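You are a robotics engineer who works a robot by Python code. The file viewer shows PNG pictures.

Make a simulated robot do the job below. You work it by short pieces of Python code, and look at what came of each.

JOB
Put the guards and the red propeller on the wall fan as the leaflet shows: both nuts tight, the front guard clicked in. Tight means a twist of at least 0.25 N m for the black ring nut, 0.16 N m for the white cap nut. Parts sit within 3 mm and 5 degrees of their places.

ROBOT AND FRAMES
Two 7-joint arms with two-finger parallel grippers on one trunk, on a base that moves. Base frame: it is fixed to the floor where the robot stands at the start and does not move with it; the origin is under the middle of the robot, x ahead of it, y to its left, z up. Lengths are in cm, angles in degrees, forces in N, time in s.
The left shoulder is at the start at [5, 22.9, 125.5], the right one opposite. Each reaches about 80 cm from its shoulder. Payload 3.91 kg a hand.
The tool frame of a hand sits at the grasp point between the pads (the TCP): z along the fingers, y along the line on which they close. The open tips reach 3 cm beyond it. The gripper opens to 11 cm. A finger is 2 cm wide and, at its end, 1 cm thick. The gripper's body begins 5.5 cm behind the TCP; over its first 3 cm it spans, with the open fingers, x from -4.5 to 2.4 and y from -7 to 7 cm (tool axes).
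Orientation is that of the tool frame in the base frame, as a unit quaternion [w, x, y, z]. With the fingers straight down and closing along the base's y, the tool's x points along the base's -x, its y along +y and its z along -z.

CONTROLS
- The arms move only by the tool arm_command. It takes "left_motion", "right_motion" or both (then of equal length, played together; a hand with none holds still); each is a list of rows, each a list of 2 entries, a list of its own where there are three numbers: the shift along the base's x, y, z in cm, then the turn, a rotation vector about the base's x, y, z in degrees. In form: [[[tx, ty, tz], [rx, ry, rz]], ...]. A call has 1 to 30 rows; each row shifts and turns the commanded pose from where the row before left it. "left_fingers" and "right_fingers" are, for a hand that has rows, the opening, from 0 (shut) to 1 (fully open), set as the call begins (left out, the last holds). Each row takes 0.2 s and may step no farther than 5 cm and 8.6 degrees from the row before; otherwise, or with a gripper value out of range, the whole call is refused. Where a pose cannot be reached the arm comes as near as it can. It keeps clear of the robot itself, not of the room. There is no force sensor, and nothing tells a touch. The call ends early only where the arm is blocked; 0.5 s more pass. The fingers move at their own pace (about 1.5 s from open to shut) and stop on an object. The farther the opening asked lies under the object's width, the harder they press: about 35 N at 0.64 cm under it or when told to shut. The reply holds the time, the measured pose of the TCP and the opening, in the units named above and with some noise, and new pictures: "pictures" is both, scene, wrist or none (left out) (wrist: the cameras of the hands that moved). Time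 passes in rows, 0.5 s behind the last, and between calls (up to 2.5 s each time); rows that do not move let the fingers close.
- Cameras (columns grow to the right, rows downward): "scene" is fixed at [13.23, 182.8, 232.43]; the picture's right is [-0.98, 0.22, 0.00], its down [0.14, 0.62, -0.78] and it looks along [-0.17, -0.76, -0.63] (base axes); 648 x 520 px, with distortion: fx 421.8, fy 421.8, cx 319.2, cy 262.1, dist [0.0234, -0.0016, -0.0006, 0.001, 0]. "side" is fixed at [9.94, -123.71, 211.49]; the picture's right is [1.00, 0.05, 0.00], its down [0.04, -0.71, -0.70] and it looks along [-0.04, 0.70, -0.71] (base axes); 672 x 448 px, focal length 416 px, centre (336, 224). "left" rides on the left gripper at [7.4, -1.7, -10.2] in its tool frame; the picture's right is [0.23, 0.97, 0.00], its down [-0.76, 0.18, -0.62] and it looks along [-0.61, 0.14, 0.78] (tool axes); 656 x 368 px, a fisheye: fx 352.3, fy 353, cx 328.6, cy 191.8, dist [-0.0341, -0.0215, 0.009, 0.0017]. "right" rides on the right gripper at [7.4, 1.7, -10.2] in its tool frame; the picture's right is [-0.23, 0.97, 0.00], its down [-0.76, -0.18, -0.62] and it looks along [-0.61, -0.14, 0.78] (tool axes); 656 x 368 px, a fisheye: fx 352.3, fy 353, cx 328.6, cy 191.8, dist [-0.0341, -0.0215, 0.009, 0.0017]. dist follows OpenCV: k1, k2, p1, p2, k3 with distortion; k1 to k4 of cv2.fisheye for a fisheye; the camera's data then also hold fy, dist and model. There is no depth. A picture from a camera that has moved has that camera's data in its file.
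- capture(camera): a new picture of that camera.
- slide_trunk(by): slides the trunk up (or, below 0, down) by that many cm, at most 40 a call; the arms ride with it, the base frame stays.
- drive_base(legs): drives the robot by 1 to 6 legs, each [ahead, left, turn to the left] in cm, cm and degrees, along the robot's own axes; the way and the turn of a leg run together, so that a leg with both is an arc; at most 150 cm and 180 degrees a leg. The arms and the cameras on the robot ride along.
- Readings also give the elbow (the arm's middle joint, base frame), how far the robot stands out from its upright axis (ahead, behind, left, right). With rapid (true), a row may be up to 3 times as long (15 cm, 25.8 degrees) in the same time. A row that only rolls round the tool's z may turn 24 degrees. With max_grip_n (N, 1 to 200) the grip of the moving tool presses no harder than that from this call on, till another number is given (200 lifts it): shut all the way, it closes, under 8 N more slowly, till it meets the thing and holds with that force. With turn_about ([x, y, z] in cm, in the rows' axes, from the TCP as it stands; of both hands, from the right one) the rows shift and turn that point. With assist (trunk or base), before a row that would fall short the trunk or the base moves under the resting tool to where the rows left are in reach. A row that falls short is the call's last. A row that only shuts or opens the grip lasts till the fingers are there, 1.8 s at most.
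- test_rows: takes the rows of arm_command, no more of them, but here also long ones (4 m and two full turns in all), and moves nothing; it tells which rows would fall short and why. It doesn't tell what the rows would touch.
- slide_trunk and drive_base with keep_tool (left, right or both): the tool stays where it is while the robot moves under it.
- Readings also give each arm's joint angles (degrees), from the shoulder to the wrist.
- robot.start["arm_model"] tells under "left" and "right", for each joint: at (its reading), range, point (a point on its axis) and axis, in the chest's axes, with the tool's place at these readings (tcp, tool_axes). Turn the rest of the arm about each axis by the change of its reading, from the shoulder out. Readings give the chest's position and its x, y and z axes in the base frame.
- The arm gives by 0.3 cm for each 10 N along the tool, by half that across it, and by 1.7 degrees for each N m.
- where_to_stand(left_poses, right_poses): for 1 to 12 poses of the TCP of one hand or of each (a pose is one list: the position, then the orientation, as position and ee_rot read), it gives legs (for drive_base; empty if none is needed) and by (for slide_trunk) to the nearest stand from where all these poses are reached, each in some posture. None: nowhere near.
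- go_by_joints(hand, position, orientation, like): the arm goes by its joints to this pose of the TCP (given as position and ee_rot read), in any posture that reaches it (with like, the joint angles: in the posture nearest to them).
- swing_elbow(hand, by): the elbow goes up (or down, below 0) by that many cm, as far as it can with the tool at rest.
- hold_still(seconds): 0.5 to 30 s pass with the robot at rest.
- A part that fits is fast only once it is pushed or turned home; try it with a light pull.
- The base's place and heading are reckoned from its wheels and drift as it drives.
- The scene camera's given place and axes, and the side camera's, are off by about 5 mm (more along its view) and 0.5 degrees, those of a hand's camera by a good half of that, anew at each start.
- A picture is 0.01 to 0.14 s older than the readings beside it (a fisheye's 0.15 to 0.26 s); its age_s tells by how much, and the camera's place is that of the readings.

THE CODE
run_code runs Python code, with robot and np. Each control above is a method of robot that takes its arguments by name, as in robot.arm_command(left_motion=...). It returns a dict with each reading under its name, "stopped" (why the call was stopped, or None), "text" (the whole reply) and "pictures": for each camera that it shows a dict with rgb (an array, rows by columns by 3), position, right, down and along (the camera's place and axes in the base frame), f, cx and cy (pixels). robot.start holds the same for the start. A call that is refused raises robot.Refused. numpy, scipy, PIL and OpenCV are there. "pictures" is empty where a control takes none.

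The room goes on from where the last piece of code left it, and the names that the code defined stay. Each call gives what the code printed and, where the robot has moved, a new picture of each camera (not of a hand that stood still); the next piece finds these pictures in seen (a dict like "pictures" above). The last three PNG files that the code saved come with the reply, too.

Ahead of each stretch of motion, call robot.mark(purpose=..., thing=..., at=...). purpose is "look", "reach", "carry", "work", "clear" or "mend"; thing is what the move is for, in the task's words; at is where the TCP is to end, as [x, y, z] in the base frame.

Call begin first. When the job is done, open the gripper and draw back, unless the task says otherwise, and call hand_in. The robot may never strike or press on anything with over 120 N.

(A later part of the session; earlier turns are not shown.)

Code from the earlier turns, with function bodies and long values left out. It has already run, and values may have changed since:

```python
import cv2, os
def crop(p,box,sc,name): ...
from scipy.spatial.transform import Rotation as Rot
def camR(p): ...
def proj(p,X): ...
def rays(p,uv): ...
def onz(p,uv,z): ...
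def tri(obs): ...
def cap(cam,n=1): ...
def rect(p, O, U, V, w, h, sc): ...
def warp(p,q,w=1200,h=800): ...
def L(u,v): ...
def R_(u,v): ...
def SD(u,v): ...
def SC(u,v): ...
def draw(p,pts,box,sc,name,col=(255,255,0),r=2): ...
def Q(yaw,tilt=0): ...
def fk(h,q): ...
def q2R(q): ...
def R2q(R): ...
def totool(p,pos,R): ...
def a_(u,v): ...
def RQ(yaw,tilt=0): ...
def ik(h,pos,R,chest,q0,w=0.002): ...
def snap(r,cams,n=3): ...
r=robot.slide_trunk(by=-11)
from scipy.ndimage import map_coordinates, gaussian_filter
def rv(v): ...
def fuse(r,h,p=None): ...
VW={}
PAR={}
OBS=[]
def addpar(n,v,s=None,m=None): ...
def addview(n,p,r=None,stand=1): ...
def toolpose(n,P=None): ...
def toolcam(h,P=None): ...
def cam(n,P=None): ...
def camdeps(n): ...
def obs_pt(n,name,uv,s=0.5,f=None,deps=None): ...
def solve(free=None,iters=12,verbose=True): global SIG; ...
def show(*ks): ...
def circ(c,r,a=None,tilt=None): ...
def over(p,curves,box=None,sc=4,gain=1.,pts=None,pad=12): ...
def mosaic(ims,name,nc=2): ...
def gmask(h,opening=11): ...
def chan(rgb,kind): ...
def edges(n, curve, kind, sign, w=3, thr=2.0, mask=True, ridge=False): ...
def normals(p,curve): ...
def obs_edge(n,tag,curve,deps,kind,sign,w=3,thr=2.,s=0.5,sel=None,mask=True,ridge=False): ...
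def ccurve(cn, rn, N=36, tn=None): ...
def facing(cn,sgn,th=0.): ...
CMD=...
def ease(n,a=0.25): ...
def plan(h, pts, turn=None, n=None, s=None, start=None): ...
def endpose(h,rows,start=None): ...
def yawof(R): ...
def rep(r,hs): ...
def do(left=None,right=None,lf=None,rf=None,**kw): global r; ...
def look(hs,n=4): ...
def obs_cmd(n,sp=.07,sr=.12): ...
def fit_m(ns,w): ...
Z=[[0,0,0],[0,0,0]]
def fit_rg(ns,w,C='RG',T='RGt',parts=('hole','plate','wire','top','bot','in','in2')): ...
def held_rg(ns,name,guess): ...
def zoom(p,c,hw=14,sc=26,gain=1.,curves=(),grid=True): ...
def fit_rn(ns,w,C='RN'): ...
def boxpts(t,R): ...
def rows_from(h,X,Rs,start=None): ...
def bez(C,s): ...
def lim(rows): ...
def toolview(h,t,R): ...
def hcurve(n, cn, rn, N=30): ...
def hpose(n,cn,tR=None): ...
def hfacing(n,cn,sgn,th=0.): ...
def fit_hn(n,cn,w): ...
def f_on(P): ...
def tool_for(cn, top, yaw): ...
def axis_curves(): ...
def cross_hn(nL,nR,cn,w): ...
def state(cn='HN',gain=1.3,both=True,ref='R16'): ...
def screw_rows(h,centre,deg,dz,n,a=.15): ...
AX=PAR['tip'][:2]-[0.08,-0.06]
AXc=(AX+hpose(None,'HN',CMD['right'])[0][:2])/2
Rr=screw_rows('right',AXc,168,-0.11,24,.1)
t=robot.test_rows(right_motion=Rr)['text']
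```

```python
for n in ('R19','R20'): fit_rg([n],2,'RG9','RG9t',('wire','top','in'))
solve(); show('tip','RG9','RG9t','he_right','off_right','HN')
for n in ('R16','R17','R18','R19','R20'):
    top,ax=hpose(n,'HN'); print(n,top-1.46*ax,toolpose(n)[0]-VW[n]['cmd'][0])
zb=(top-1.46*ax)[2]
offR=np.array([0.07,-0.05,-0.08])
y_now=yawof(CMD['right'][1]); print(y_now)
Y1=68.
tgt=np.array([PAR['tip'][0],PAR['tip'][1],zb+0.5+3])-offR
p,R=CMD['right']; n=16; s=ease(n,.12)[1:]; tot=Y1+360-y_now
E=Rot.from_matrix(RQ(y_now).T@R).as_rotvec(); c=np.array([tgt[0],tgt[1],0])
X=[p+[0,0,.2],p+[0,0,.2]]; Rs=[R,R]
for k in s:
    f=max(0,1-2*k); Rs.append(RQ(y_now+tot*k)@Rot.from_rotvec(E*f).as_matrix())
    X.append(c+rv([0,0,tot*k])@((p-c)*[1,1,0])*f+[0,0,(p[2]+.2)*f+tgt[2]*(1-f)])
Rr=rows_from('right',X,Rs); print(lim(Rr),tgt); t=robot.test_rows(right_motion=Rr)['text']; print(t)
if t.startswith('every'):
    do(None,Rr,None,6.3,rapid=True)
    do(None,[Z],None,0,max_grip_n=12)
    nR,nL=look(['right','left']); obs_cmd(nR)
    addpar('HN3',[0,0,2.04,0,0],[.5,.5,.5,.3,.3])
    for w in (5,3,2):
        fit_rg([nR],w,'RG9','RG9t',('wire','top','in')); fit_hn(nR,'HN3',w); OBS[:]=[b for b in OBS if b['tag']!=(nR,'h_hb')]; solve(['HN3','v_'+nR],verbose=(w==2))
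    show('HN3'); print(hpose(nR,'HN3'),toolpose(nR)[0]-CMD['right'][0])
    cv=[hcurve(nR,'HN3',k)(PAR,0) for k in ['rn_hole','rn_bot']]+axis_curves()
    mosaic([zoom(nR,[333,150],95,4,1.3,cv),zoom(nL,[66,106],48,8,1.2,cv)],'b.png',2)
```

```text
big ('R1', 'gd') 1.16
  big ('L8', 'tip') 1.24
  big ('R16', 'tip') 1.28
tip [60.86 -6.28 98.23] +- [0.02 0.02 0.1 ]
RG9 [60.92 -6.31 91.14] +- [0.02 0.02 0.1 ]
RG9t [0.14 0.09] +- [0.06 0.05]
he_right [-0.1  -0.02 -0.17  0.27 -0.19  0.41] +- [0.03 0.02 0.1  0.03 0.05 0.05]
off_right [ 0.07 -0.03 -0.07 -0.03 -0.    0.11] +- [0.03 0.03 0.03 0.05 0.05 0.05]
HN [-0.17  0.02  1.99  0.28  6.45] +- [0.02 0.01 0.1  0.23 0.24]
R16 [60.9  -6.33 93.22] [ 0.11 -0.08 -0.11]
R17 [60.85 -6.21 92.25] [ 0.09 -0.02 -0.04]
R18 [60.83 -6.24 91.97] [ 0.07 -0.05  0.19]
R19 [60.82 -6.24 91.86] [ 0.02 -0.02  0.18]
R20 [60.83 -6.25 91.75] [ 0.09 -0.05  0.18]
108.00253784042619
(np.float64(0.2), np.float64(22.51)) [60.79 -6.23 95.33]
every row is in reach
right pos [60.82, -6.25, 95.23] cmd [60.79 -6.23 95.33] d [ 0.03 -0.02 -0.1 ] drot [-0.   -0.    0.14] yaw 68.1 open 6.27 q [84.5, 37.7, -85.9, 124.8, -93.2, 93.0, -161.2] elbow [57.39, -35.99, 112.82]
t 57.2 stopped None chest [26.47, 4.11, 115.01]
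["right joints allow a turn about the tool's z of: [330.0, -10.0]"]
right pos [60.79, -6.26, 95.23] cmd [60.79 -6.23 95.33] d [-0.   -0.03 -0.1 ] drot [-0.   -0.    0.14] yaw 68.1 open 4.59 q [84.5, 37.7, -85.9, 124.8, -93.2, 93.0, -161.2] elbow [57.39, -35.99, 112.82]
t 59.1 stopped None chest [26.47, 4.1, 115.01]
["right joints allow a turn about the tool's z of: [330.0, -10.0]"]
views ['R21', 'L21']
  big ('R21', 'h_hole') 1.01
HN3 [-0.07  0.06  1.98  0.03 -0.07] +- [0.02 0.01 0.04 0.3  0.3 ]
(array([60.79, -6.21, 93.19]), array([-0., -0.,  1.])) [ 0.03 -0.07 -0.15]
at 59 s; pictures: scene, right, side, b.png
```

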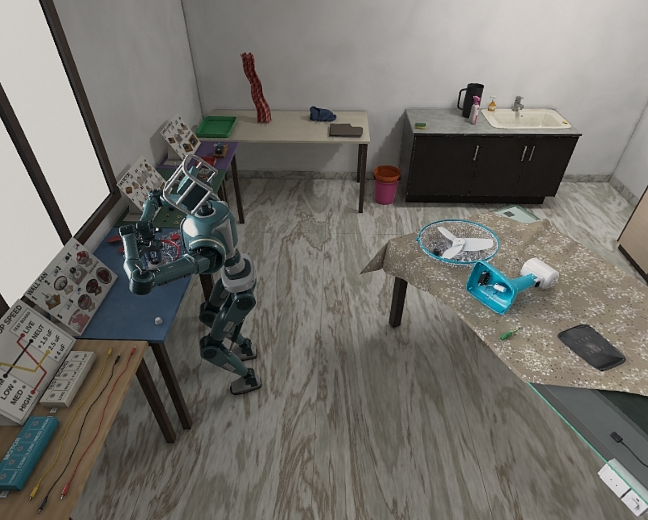

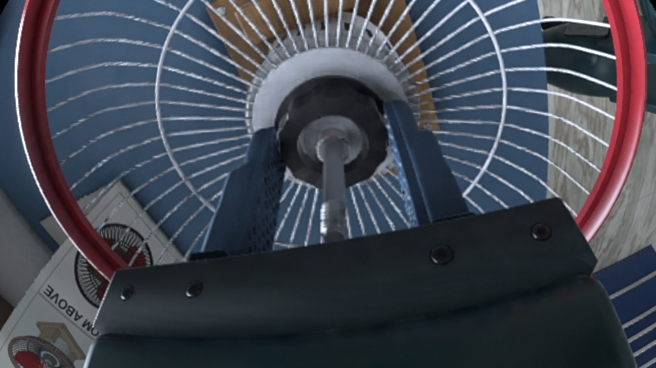

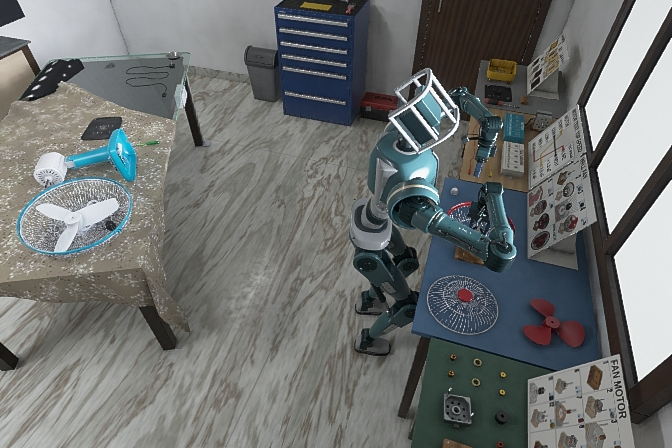

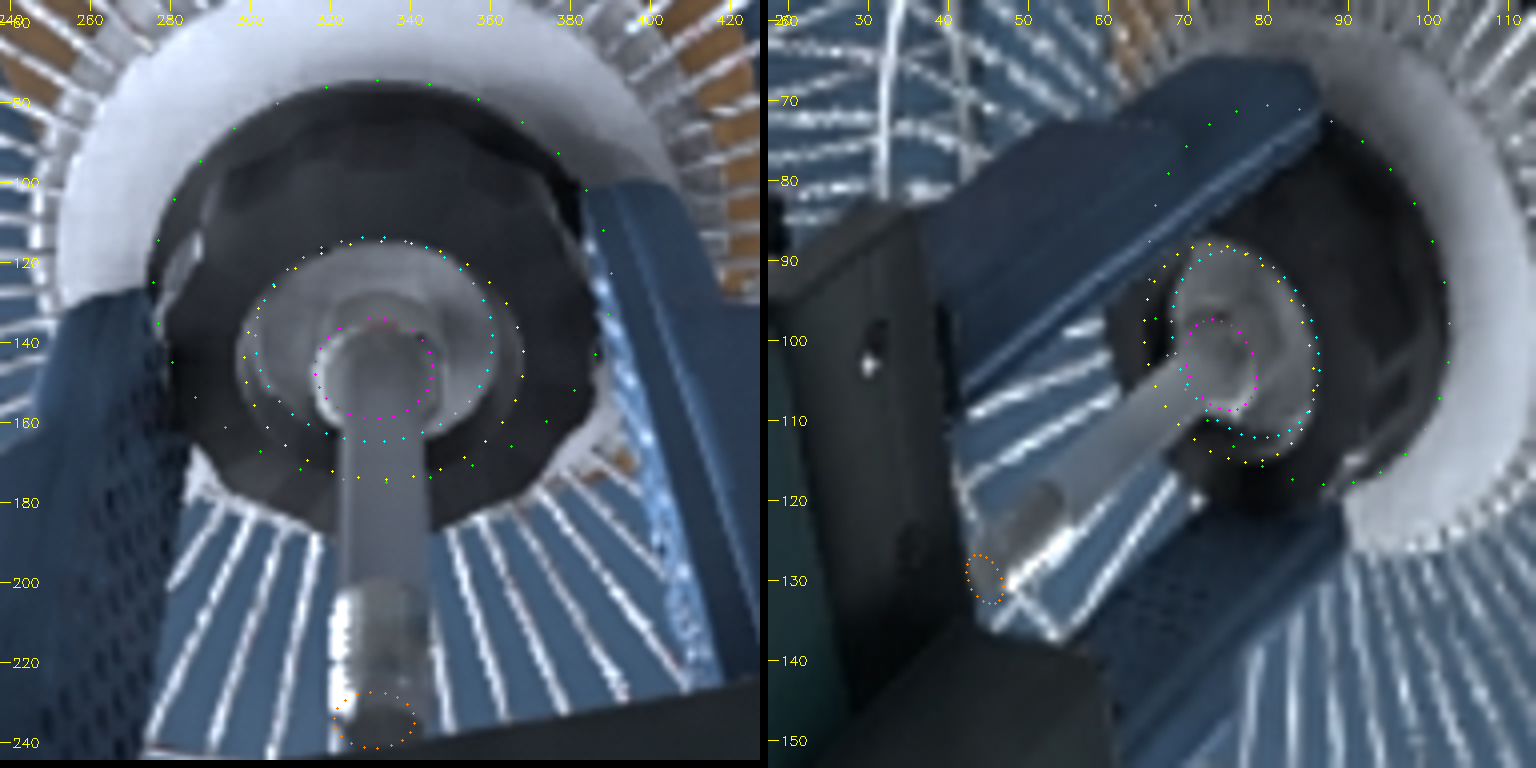

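```python
def roll_rows(deg,dz,n,a=.12):
    s=np.diff(ease(n,a)); return [[[0,0,round(dz*k,4)],[0,0,round(-deg*k,4)]] for k in s]
Rr=roll_rows(326,-0.28,18); print(lim(Rr))
do(None,Rr,rapid=True); ns=state('HN3')
```

```text
(np.float64(0.02), np.float64(20.36))
right pos [60.84, -6.21, 94.96] cmd [60.79 -6.23 95.05] d [ 0.05  0.02 -0.09] drot [-0.09  0.07 -0.14] yaw 101.9 open 4.59 q [76.6, 36.6, -77.6, 124.6, -96.4, 99.7, 164.6] elbow [57.03, -35.68, 108.97]
t 63.3 stopped None chest [26.44, 4.05, 114.8]
["right joints allow a turn about the tool's z of: [10.0, -330.0]"]
views ['R22', 'L22']
bottom [60.78 -6.27 91.5 ] tilt [-0.01  0.05]
tool-cmd [ 0.06 -0.09 -0.11] [-0.13  0.   -0.1 ]
at 63 s; pictures: scene, right, side, b.png
```

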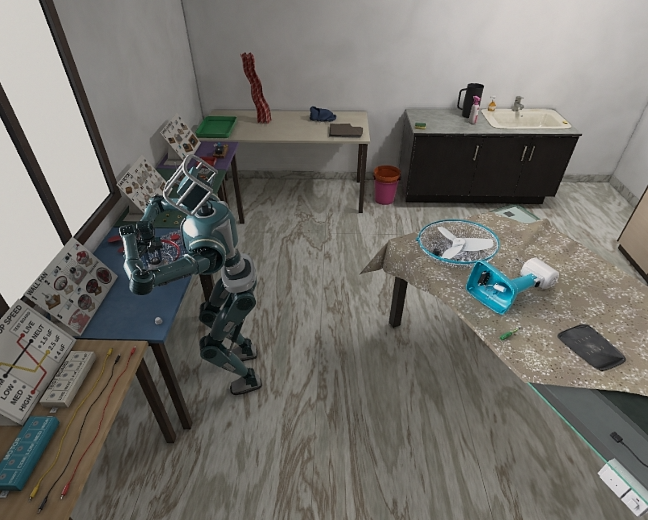

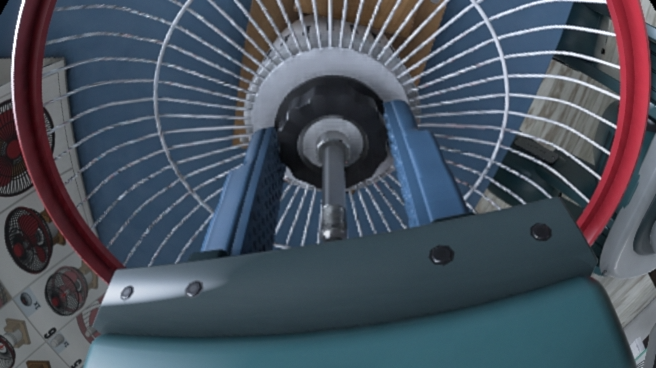

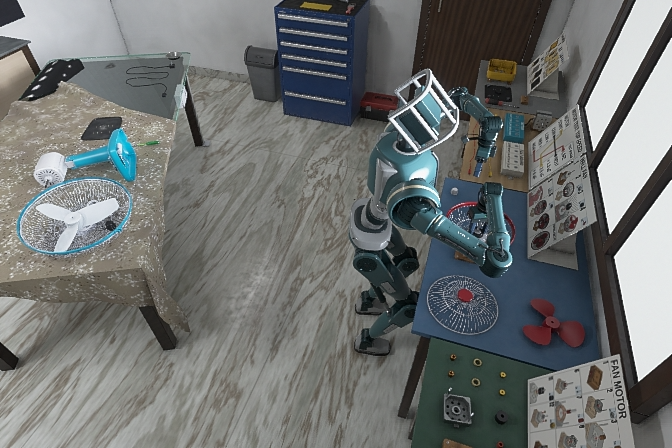

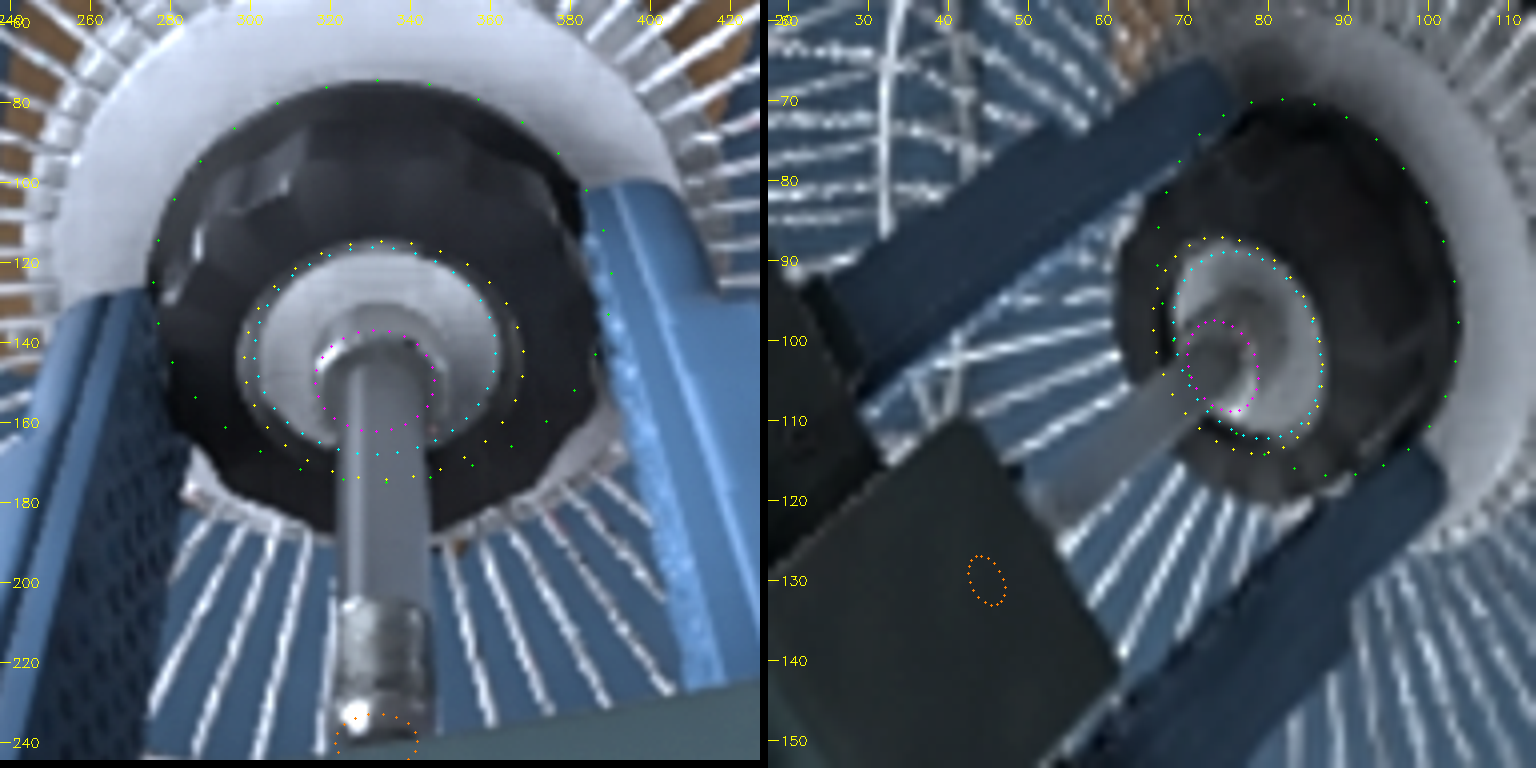

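```python
def rewind(h,deg,opening,grip,dz=0.):
    rows=[[[0,0,dz],[0,0,0]]]+roll_rows(-deg,0,int(np.ceil(deg/21))+1,.1)
    a=dict(right=rows,rf=opening) if h=='right' else dict(left=rows,lf=opening)
    do(**a)
    a=dict(right=[Z],rf=0) if h=='right' else dict(left=[Z],lf=0)
    do(max_grip_n=grip,**a)
print(lim(roll_rows(-326,0,17,.1)))
rewind('right',326,6.0,12)
do(None,roll_rows(326,-0.24,19),rapid=True); ns=state('HN3')
```

```text
(np.float64(0.0), np.float64(21.07))
right pos [60.64, -6.16, 94.89] cmd [60.79 -6.23 95.05] d [-0.15  0.07 -0.16] drot [ 0.13 -0.19  0.4 ] yaw 68.4 open 6.01 q [83.4, 37.5, -85.9, 124.6, -94.3, 92.9, -161.4] elbow [57.44, -36.1, 112.35]
t 67.6 stopped None chest [26.43, 4.03, 115.27]
["right joints allow a turn about the tool's z of: [330.0, -10.0]"]
right pos [60.63, -6.17, 94.89] cmd [60.79 -6.23 95.05] d [-0.16  0.06 -0.16] drot [ 0.06 -0.1  -0.02] yaw 68.0 open 4.58 q [83.4, 37.5, -85.9, 124.6, -94.3, 93.0, -161.1] elbow [57.14, -36.14, 112.59]
t 69.1 stopped None chest [26.43, 4.03, 115.27]
["right joints allow a turn about the tool's z of: [330.0, -10.0]"]
right pos [60.83, -6.26, 94.68] cmd [60.79 -6.23 94.81] d [ 0.04 -0.03 -0.13] drot [ 0.07  0.09 -0.23] yaw 101.8 open 4.58 q [75.3, 36.6, -77.5, 124.6, -97.6, 99.6, 164.5] elbow [57.15, -35.71, 108.84]
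t 73.7 stopped None chest [26.4, 4.13, 115.17]
["right joints allow a turn about the tool's z of: [10.0, -330.0]"]
views ['R23', 'L23']
bottom [60.76 -6.19 91.22] tilt [ 0.09 -0.14]
tool-cmd [ 0.04 -0.03 -0.15] [ 0.06  0.11 -0.2 ]
at 74 s; pictures: scene, side, b.png
```

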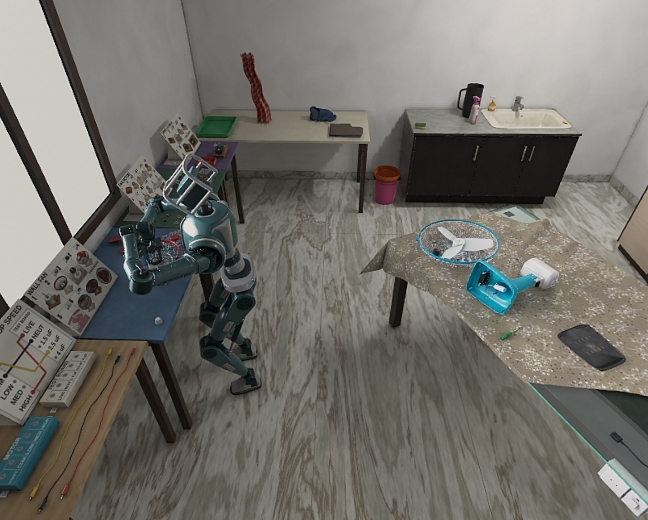

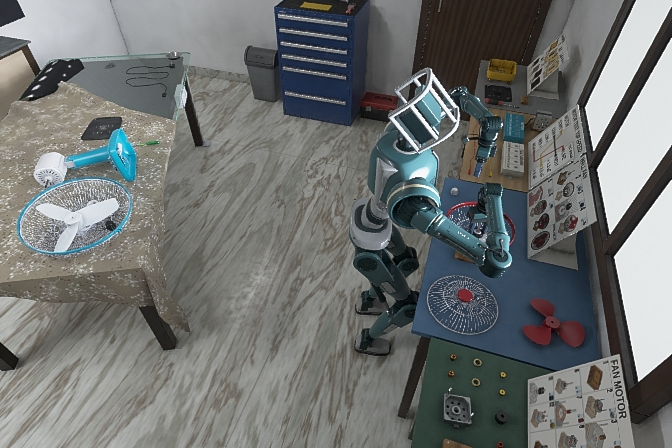

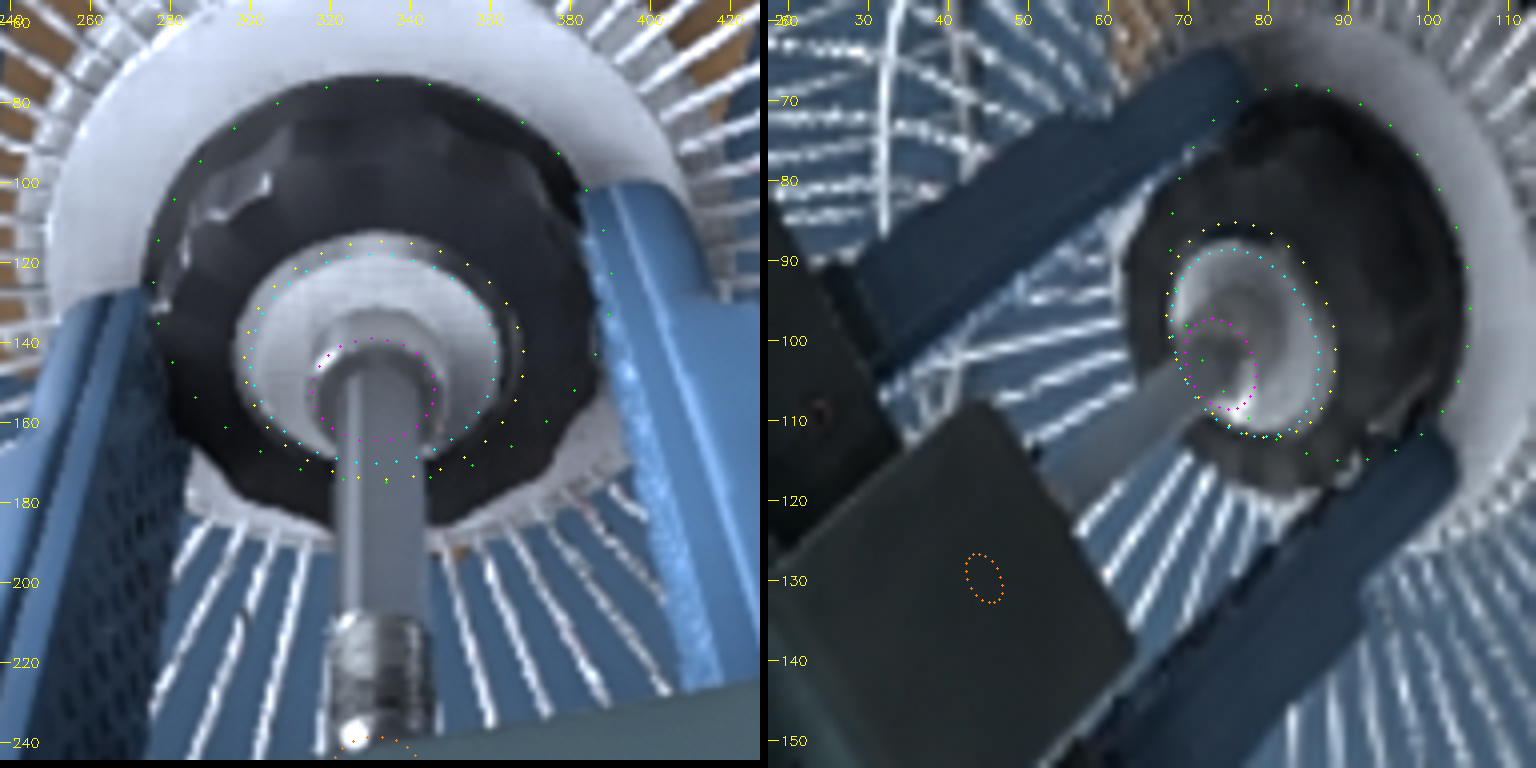

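```python
def lag(h): return np.degrees(Rot.from_matrix(q2R(r[h+'_ee_rot'])@CMD[h][1].T).as_rotvec())[2]
def polar(n,cn,r0,r1,dz,sc=3,gain=2.5):
    t,R=toolpose(n); c=PAR[cn]; a,rr=np.meshgrid(np.radians(np.arange(-180,180,1/sc)),np.linspace(r1,r0,90))
    X=np.stack([rr*np.cos(a),rr*np.sin(a),0*a-dz],-1).reshape(-1,3)@rv([c[3],c[4],0]).T+c[:3]
    uv=proj(toolcam(VW[n]['cam']),X).reshape(a.shape+(2,)).astype(np.float32)
    return np.clip(cv2.remap(VW[n]['rgb'],uv[...,0],uv[...,1],cv2.INTER_CUBIC)*gain,0,255).astype(np.uint8)
rewind('right',300,6.0,12)
nA,=look(['right'])
do(None,roll_rows(100,-0.09,7,.2),rapid=True); print('lag',lag('right')); seq=[nA]+look(['right']); tot=100
while tot<200 and lag('right')<0.45:
    do(None,roll_rows(20,-0.012,3,.3)); tot+=20; print('total',tot,'lag',lag('right')); seq+=look(['right'])
mosaic([polar(n,'HN3',1.6,2.9,0) for n in seq],'a.png',1)
mosaic([zoom(n,[333,140],70,3.5,1.6) for n in seq],'b.png',3)
```

```text
right pos [60.8, -6.3, 94.82] cmd [60.79 -6.23 94.81] d [ 0.01 -0.07  0.01] drot [ 0.11  0.04 -0.16] yaw 41.8 open 6.0 q [83.2, 37.7, -85.3, 124.7, -94.0, 93.3, -135.1] elbow [57.18, -36.25, 111.93]
t 78.5 stopped None chest [26.48, 4.01, 114.87]
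["right joints allow a turn about the tool's z of: [310.0, -30.0]"]
right pos [60.79, -6.26, 94.82] cmd [60.79 -6.23 94.81] d [-0.   -0.03  0.01] drot [-0.08  0.21 -0.06] yaw 41.9 open 4.58 q [83.3, 37.5, -85.3, 124.5, -93.9, 93.5, -135.1] elbow [57.15, -35.95, 112.15]
t 80.2 stopped None chest [26.48, 4.0, 114.87]
["right joints allow a turn about the tool's z of: [310.0, -30.0]"]
views ['R24']
right pos [60.82, -6.24, 94.67] cmd [60.79 -6.23 94.72] d [ 0.03 -0.01 -0.05] drot [-0.16 -0.04 -0.15] yaw -58.2 open 4.58 q [81.2, 37.3, -83.4, 124.7, -95.0, 95.2, -35.0] elbow [57.12, -36.01, 111.09]
t 82.0 stopped None chest [26.5, 3.97, 114.87]
["right joints allow a turn about the tool's z of: [210.0, -130.0]"]
lag -0.15419721373969986
views ['R25']
right pos [60.8, -6.17, 94.57] cmd [60.79 -6.23 94.7 ] d [ 0.01  0.06 -0.13] drot [0.07 0.09 0.18] yaw -77.8 open 4.49 q [80.5, 37.1, -82.6, 124.6, -95.3, 95.7, -15.1] elbow [57.42, -35.85, 110.78]
t 83.2 stopped None chest [26.48, 4.01, 114.87]
["right joints allow a turn about the tool's z of: [190.0, -150.0]"]
total 120 lag 0.17863503877552078
views ['R26']
right pos [60.78, -6.16, 94.59] cmd [60.79 -6.23 94.69] d [-0.01  0.07 -0.1 ] drot [ 0.16 -0.01  0.3 ] yaw -97.7 open 4.63 q [80.9, 37.5, -82.8, 124.8, -95.1, 95.2, 4.5] elbow [56.89, -35.92, 110.77]
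t 84.4 stopped None chest [26.45, 4.14, 114.65]
["right joints allow a turn about the tool's z of: [170.0, -170.0]"]
total 140 lag 0.2957199408683819
views ['R27']
right pos [60.78, -6.2, 94.55] cmd [60.79 -6.23 94.68] d [-0.01  0.03 -0.13] drot [-0.06  0.1   0.52] yaw -117.5 open 4.55 q [80.1, 37.3, -82.1, 124.7, -95.4, 95.9, 24.3] elbow [56.93, -36.28, 110.63]
t 85.5 stopped None chest [26.46, 4.12, 114.64]
["right joints allow a turn about the tool's z of: [150.0, -190.0]"]
total 160 lag 0.5162002171352073
views ['R28']
at 86 s; pictures: scene, right, side, a.png, b.png
```

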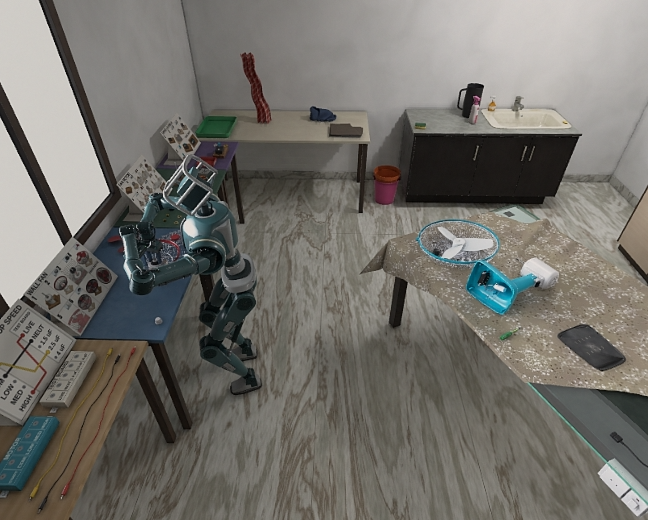

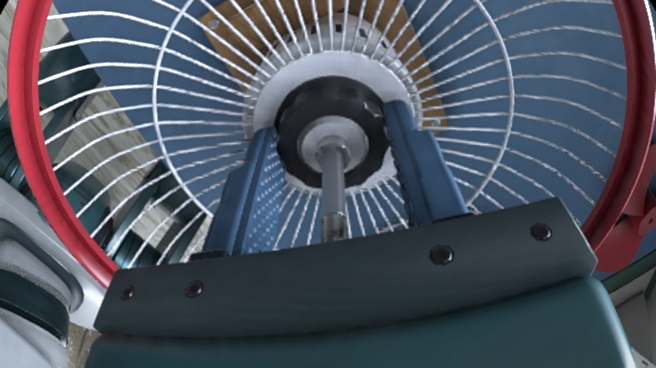

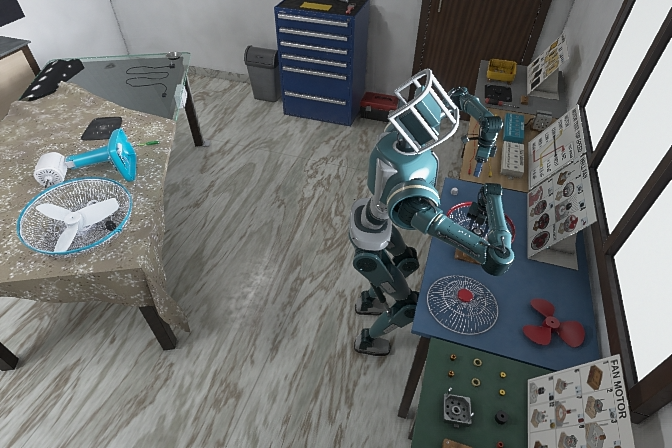

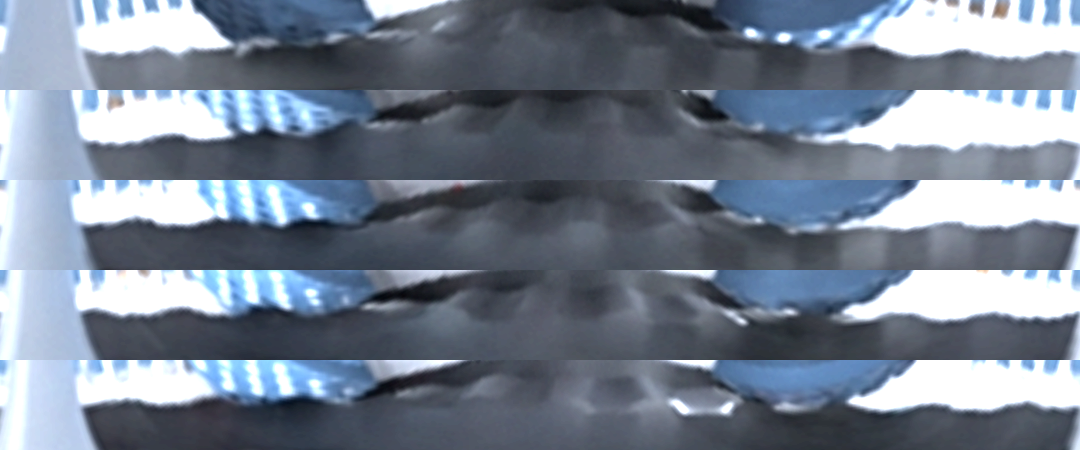

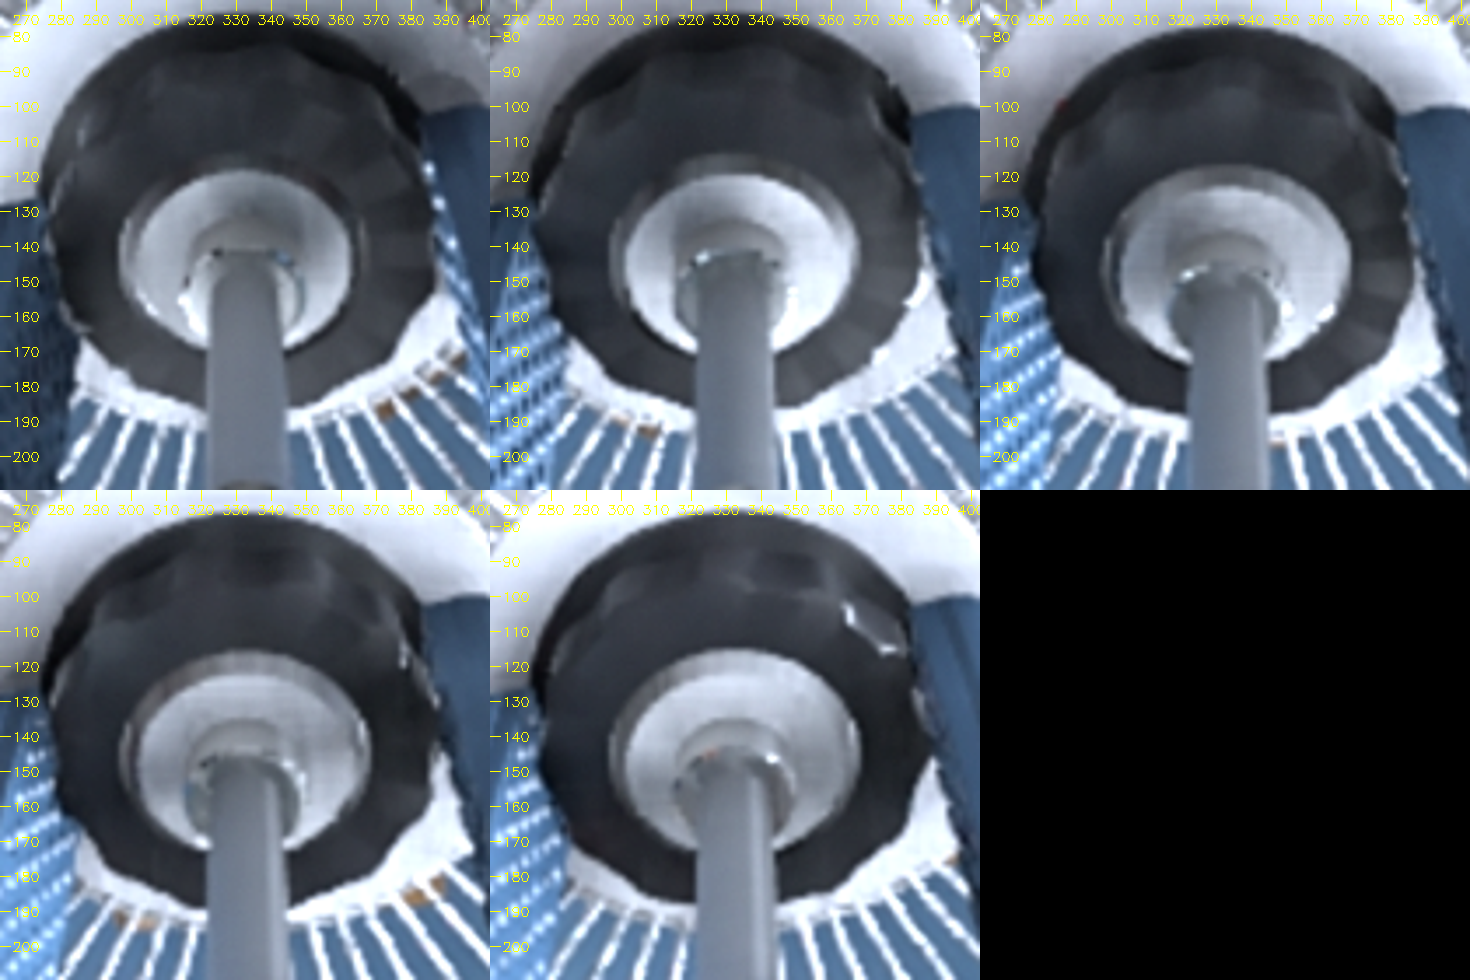

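```python
do(None,[Z]+roll_rows(22,0,4,.3),None,0,max_grip_n=22); print('lag',lag('right')); seq+=look(['right'])
for n in seq:
    v_=VW[n]; print(n,np.degrees(Rot.from_matrix(v_['R']@v_['cmd'][1].T).as_rotvec()),np.degrees(Rot.from_matrix(v_['fk'][1]@v_['cmd'][1].T).as_rotvec()))
mosaic([polar(n,'HN3',1.6,2.9,0) for n in seq],'a.png',1)
```

```text
right pos [60.82, -6.18, 94.57] cmd [60.79 -6.23 94.68] d [ 0.03  0.05 -0.11] drot [ 0.01 -0.36  0.24] yaw -139.8 open 4.52 q [79.3, 37.2, -81.2, 124.7, -95.9, 96.6, 46.4] elbow [57.33, -35.9, 110.3]
t 87.2 stopped None chest [26.46, 4.12, 114.65]
["right joints allow a turn about the tool's z of: [130.0, -220.0]"]
lag 0.23956075733943638
views ['R29']
R24 [-0.05  0.22 -0.03] [ 0.02  0.14 -0.03]
R25 [-0.16 -0.02 -0.12] [-0.19  0.08 -0.02]
R26 [0.04 0.05 0.15] [-0.07  0.03  0.06]
R27 [ 0.19 -0.03  0.34] [ 0.22 -0.1   0.31]
R28 [-0.02 -0.    0.46] [0.09 0.03 0.49]
R29 [ 0.04 -0.27  0.29] [ 0.08 -0.17  0.29]
at 87 s; pictures: scene, right, side, a.png
```

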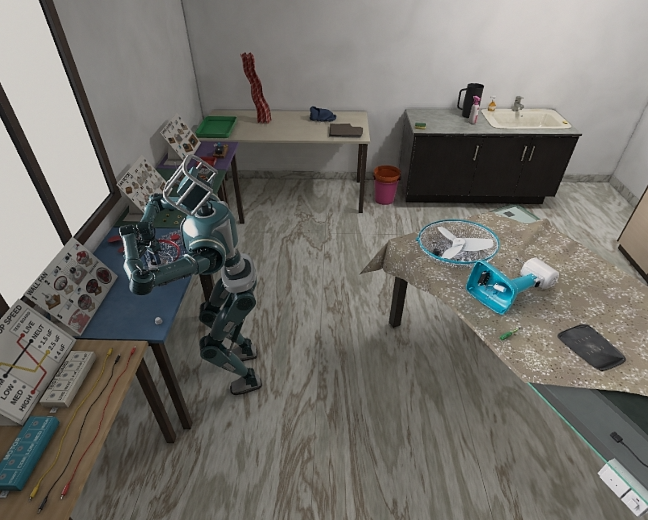

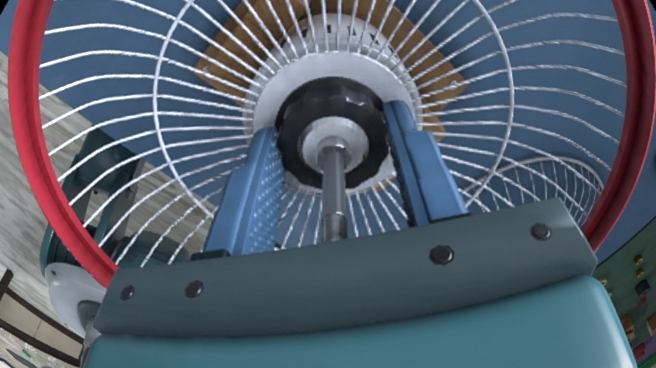

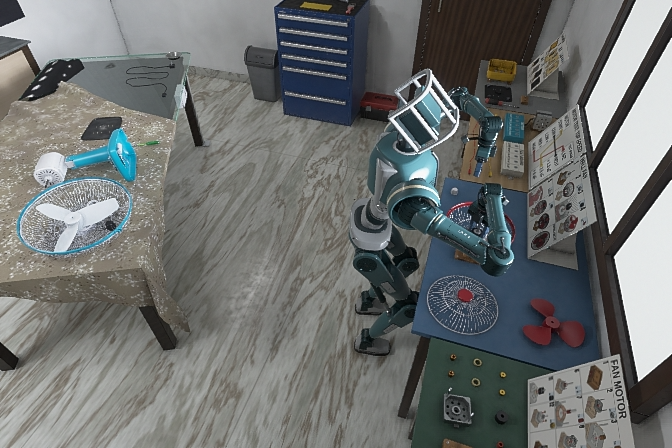

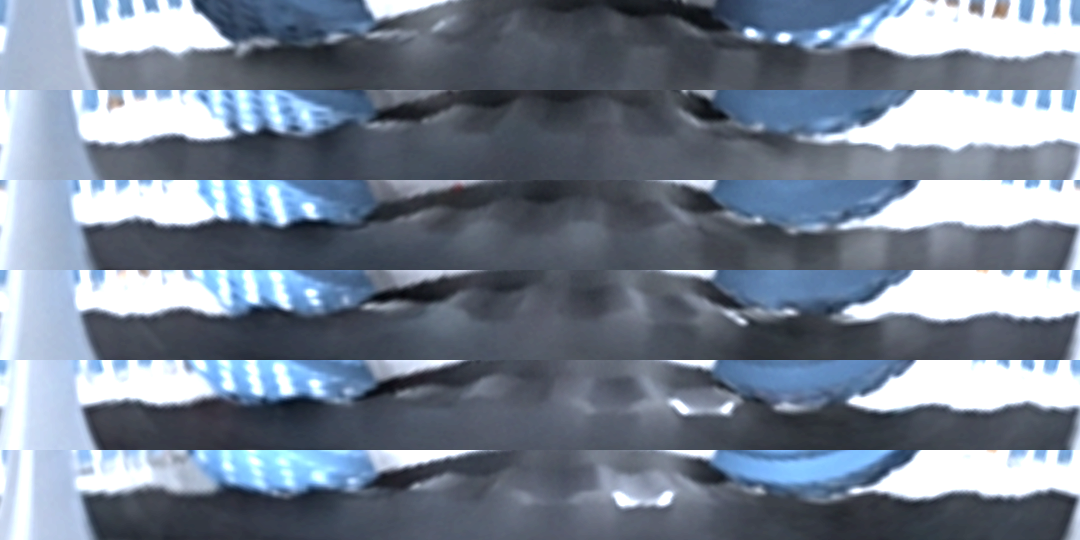

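```python
def lobes(n):
    v_=VW[n]; tc=toolcam('right'); I=gaussian_filter(chan(v_['rgb'],'lum'),.5)
    c=PAR['HN3'].copy(); A=np.r_[np.arange(-160,-122,1.),np.arange(118,168,1.)]; rr=np.arange(1.9,2.7,.005); E=[]
    for a in np.radians(A):
        uv=proj(tc,np.stack([rr*np.cos(a),rr*np.sin(a),0*rr],1)+c[:3]); s=map_coordinates(I,[uv[:,1],uv[:,0]],order=3)
        g=s[8:]-s[:-8]; E.append(rr[4:-4][g.argmax()])
    E=np.array(E); a=np.radians(A); ph=[]
    for m in (A<0,A>0):
        Mx=np.stack([np.ones(m.sum()),a[m],np.cos(12*a[m]),np.sin(12*a[m])],1); k=np.linalg.lstsq(Mx,E[m],rcond=None)[0]
        ph.append((np.degrees(np.arctan2(k[3],k[2]))/12,np.hypot(k[2],k[3])))
    return ph
for n in seq:
    ph=lobes(n); y=yawof(VW[n]['R']); m=np.angle(sum(a*np.exp(12j*np.radians(p)) for p,a in ph),deg=True)/12
    print(n,'hand yaw %.1f'%y,np.round(ph,2).tolist(),'nut angle mod 30: %.1f'%((y-m)%30))
```

```text
R24 hand yaw 42.0 [[-9.89, 0.14], [-8.99, 0.05]] nut angle mod 30: 21.6
R25 hand yaw -58.1 [[-7.07, 0.11], [-3.01, 0.01]] nut angle mod 30: 8.6
R26 hand yaw -77.9 [[-12.73, 0.1], [-13.74, 0.05]] nut angle mod 30: 25.2
R27 hand yaw -97.7 [[-4.6, 0.05], [0.33, 0.05]] nut angle mod 30: 24.5
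R28 hand yaw -117.5 [[-13.33, 0.06], [10.42, 0.06]] nut angle mod 30: 18.8
R29 hand yaw -139.7 [[-9.8, 0.08], [-9.36, 0.05]] nut angle mod 30: 19.9
at 87 s; pictures: none, as the robot has not moved
```

```python
do(None,[Z]+roll_rows(8,0,2,.3),None,0,max_grip_n=34); print('lag',lag('right')); seq+=look(['right'])
n=seq[-1]; v_=VW[n]; print(n,np.degrees(Rot.from_matrix(v_['R']@v_['cmd'][1].T).as_rotvec()),np.degrees(Rot.from_matrix(v_['fk'][1]@v_['cmd'][1].T).as_rotvec()))
ph=lobes(n); y=yawof(VW[n]['R']); m=np.angle(sum(a*np.exp(12j*np.radians(p)) for p,a in ph),deg=True)/12; print(ph,(y-m)%30)
mosaic([polar(n,'HN3',1.6,2.9,0) for n in seq[-3:]],'a.png',1)
```

```text
right pos [60.89, -6.29, 94.74] cmd [60.79 -6.23 94.68] d [ 0.1  -0.06  0.06] drot [-0.16 -0.28  1.72] yaw -146.3 open 4.43 q [79.1, 37.0, -81.0, 124.7, -96.1, 97.0, 53.2] elbow [57.45, -35.65, 110.16]
t 88.2 stopped None chest [26.5, 4.11, 114.64]
["right joints allow a turn about the tool's z of: [120.0, -220.0]"]
lag 1.716022869588536
views ['R30']
R30 [-0.1  -0.23  1.68] [-0.13 -0.24  1.65]
[(np.float64(-12.247285428366276), np.float64(0.11383589155322155)), (np.float64(-12.645806706234302), np.float64(0.05541347068214756))] 16.06263534443184
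at 88 s; pictures: scene, right, side, a.png
```

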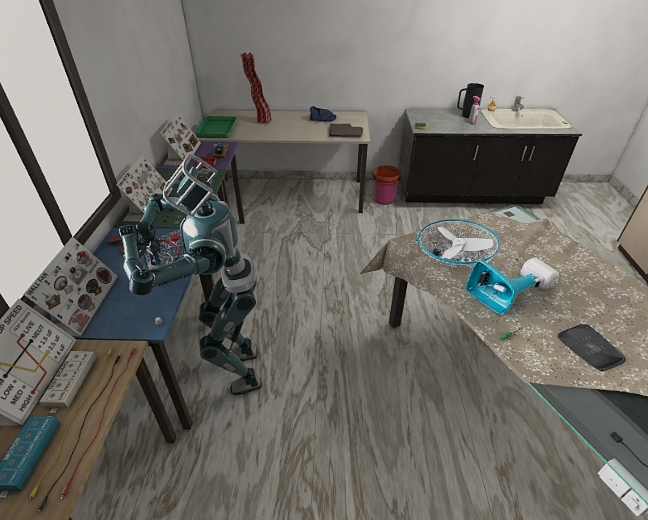

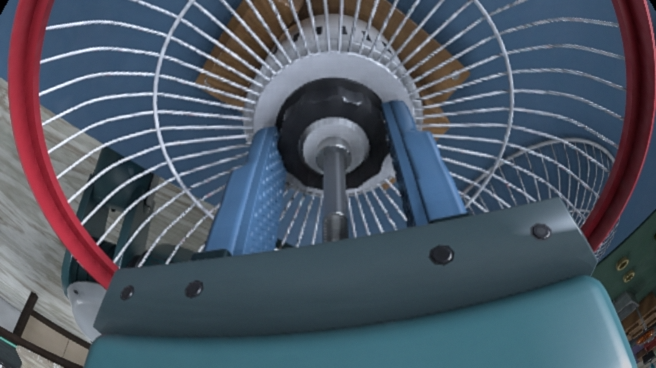

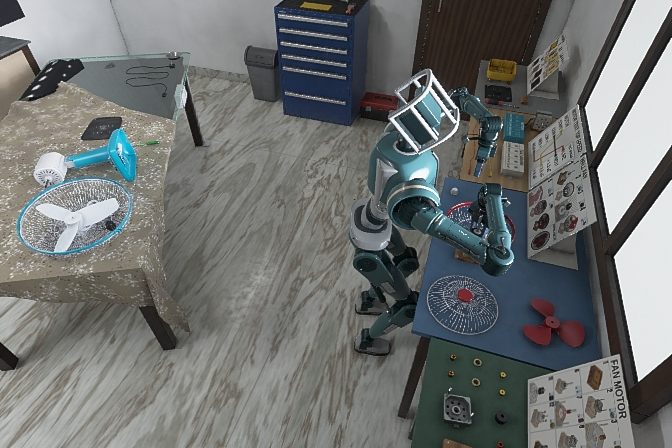

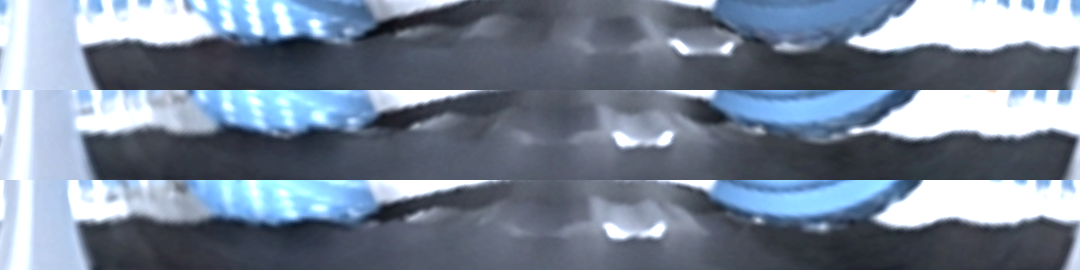

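```python
pt=PAR['pt']; print(pt)
cv=[circ(pt,2.1,range(0,360,10)),circ(pt-[0,0,3.4],2.1,range(0,360,10))]
ims=[]
for n in ('side','scene','L0','L1','R3','R5','R7','R8','L8'):
    p=cam(n); c_=proj(p,pt-[0,0,1])[0]; hw=int(np.clip(12.5*p['f']/np.linalg.norm(p['position']-pt),20,90))
    ims.append(zoom(p,c_,hw,520/(2*hw),1.7,cv,False))
mosaic(ims,'a.png',3)
ims=[]
for n in ('side','scene','L0','L1'):
    ims.append(np.clip(rect(cam(n),[pt[0]+13,pt[1]+13,83.6],[0,-1,0],[-1,0,0],26,26,24)*1.6,0,255).astype(np.uint8))
mosaic(ims,'b.png',2)
```

```text
[ 82.06 -41.56  85.29]
at 88 s; pictures: a.png, b.png
```

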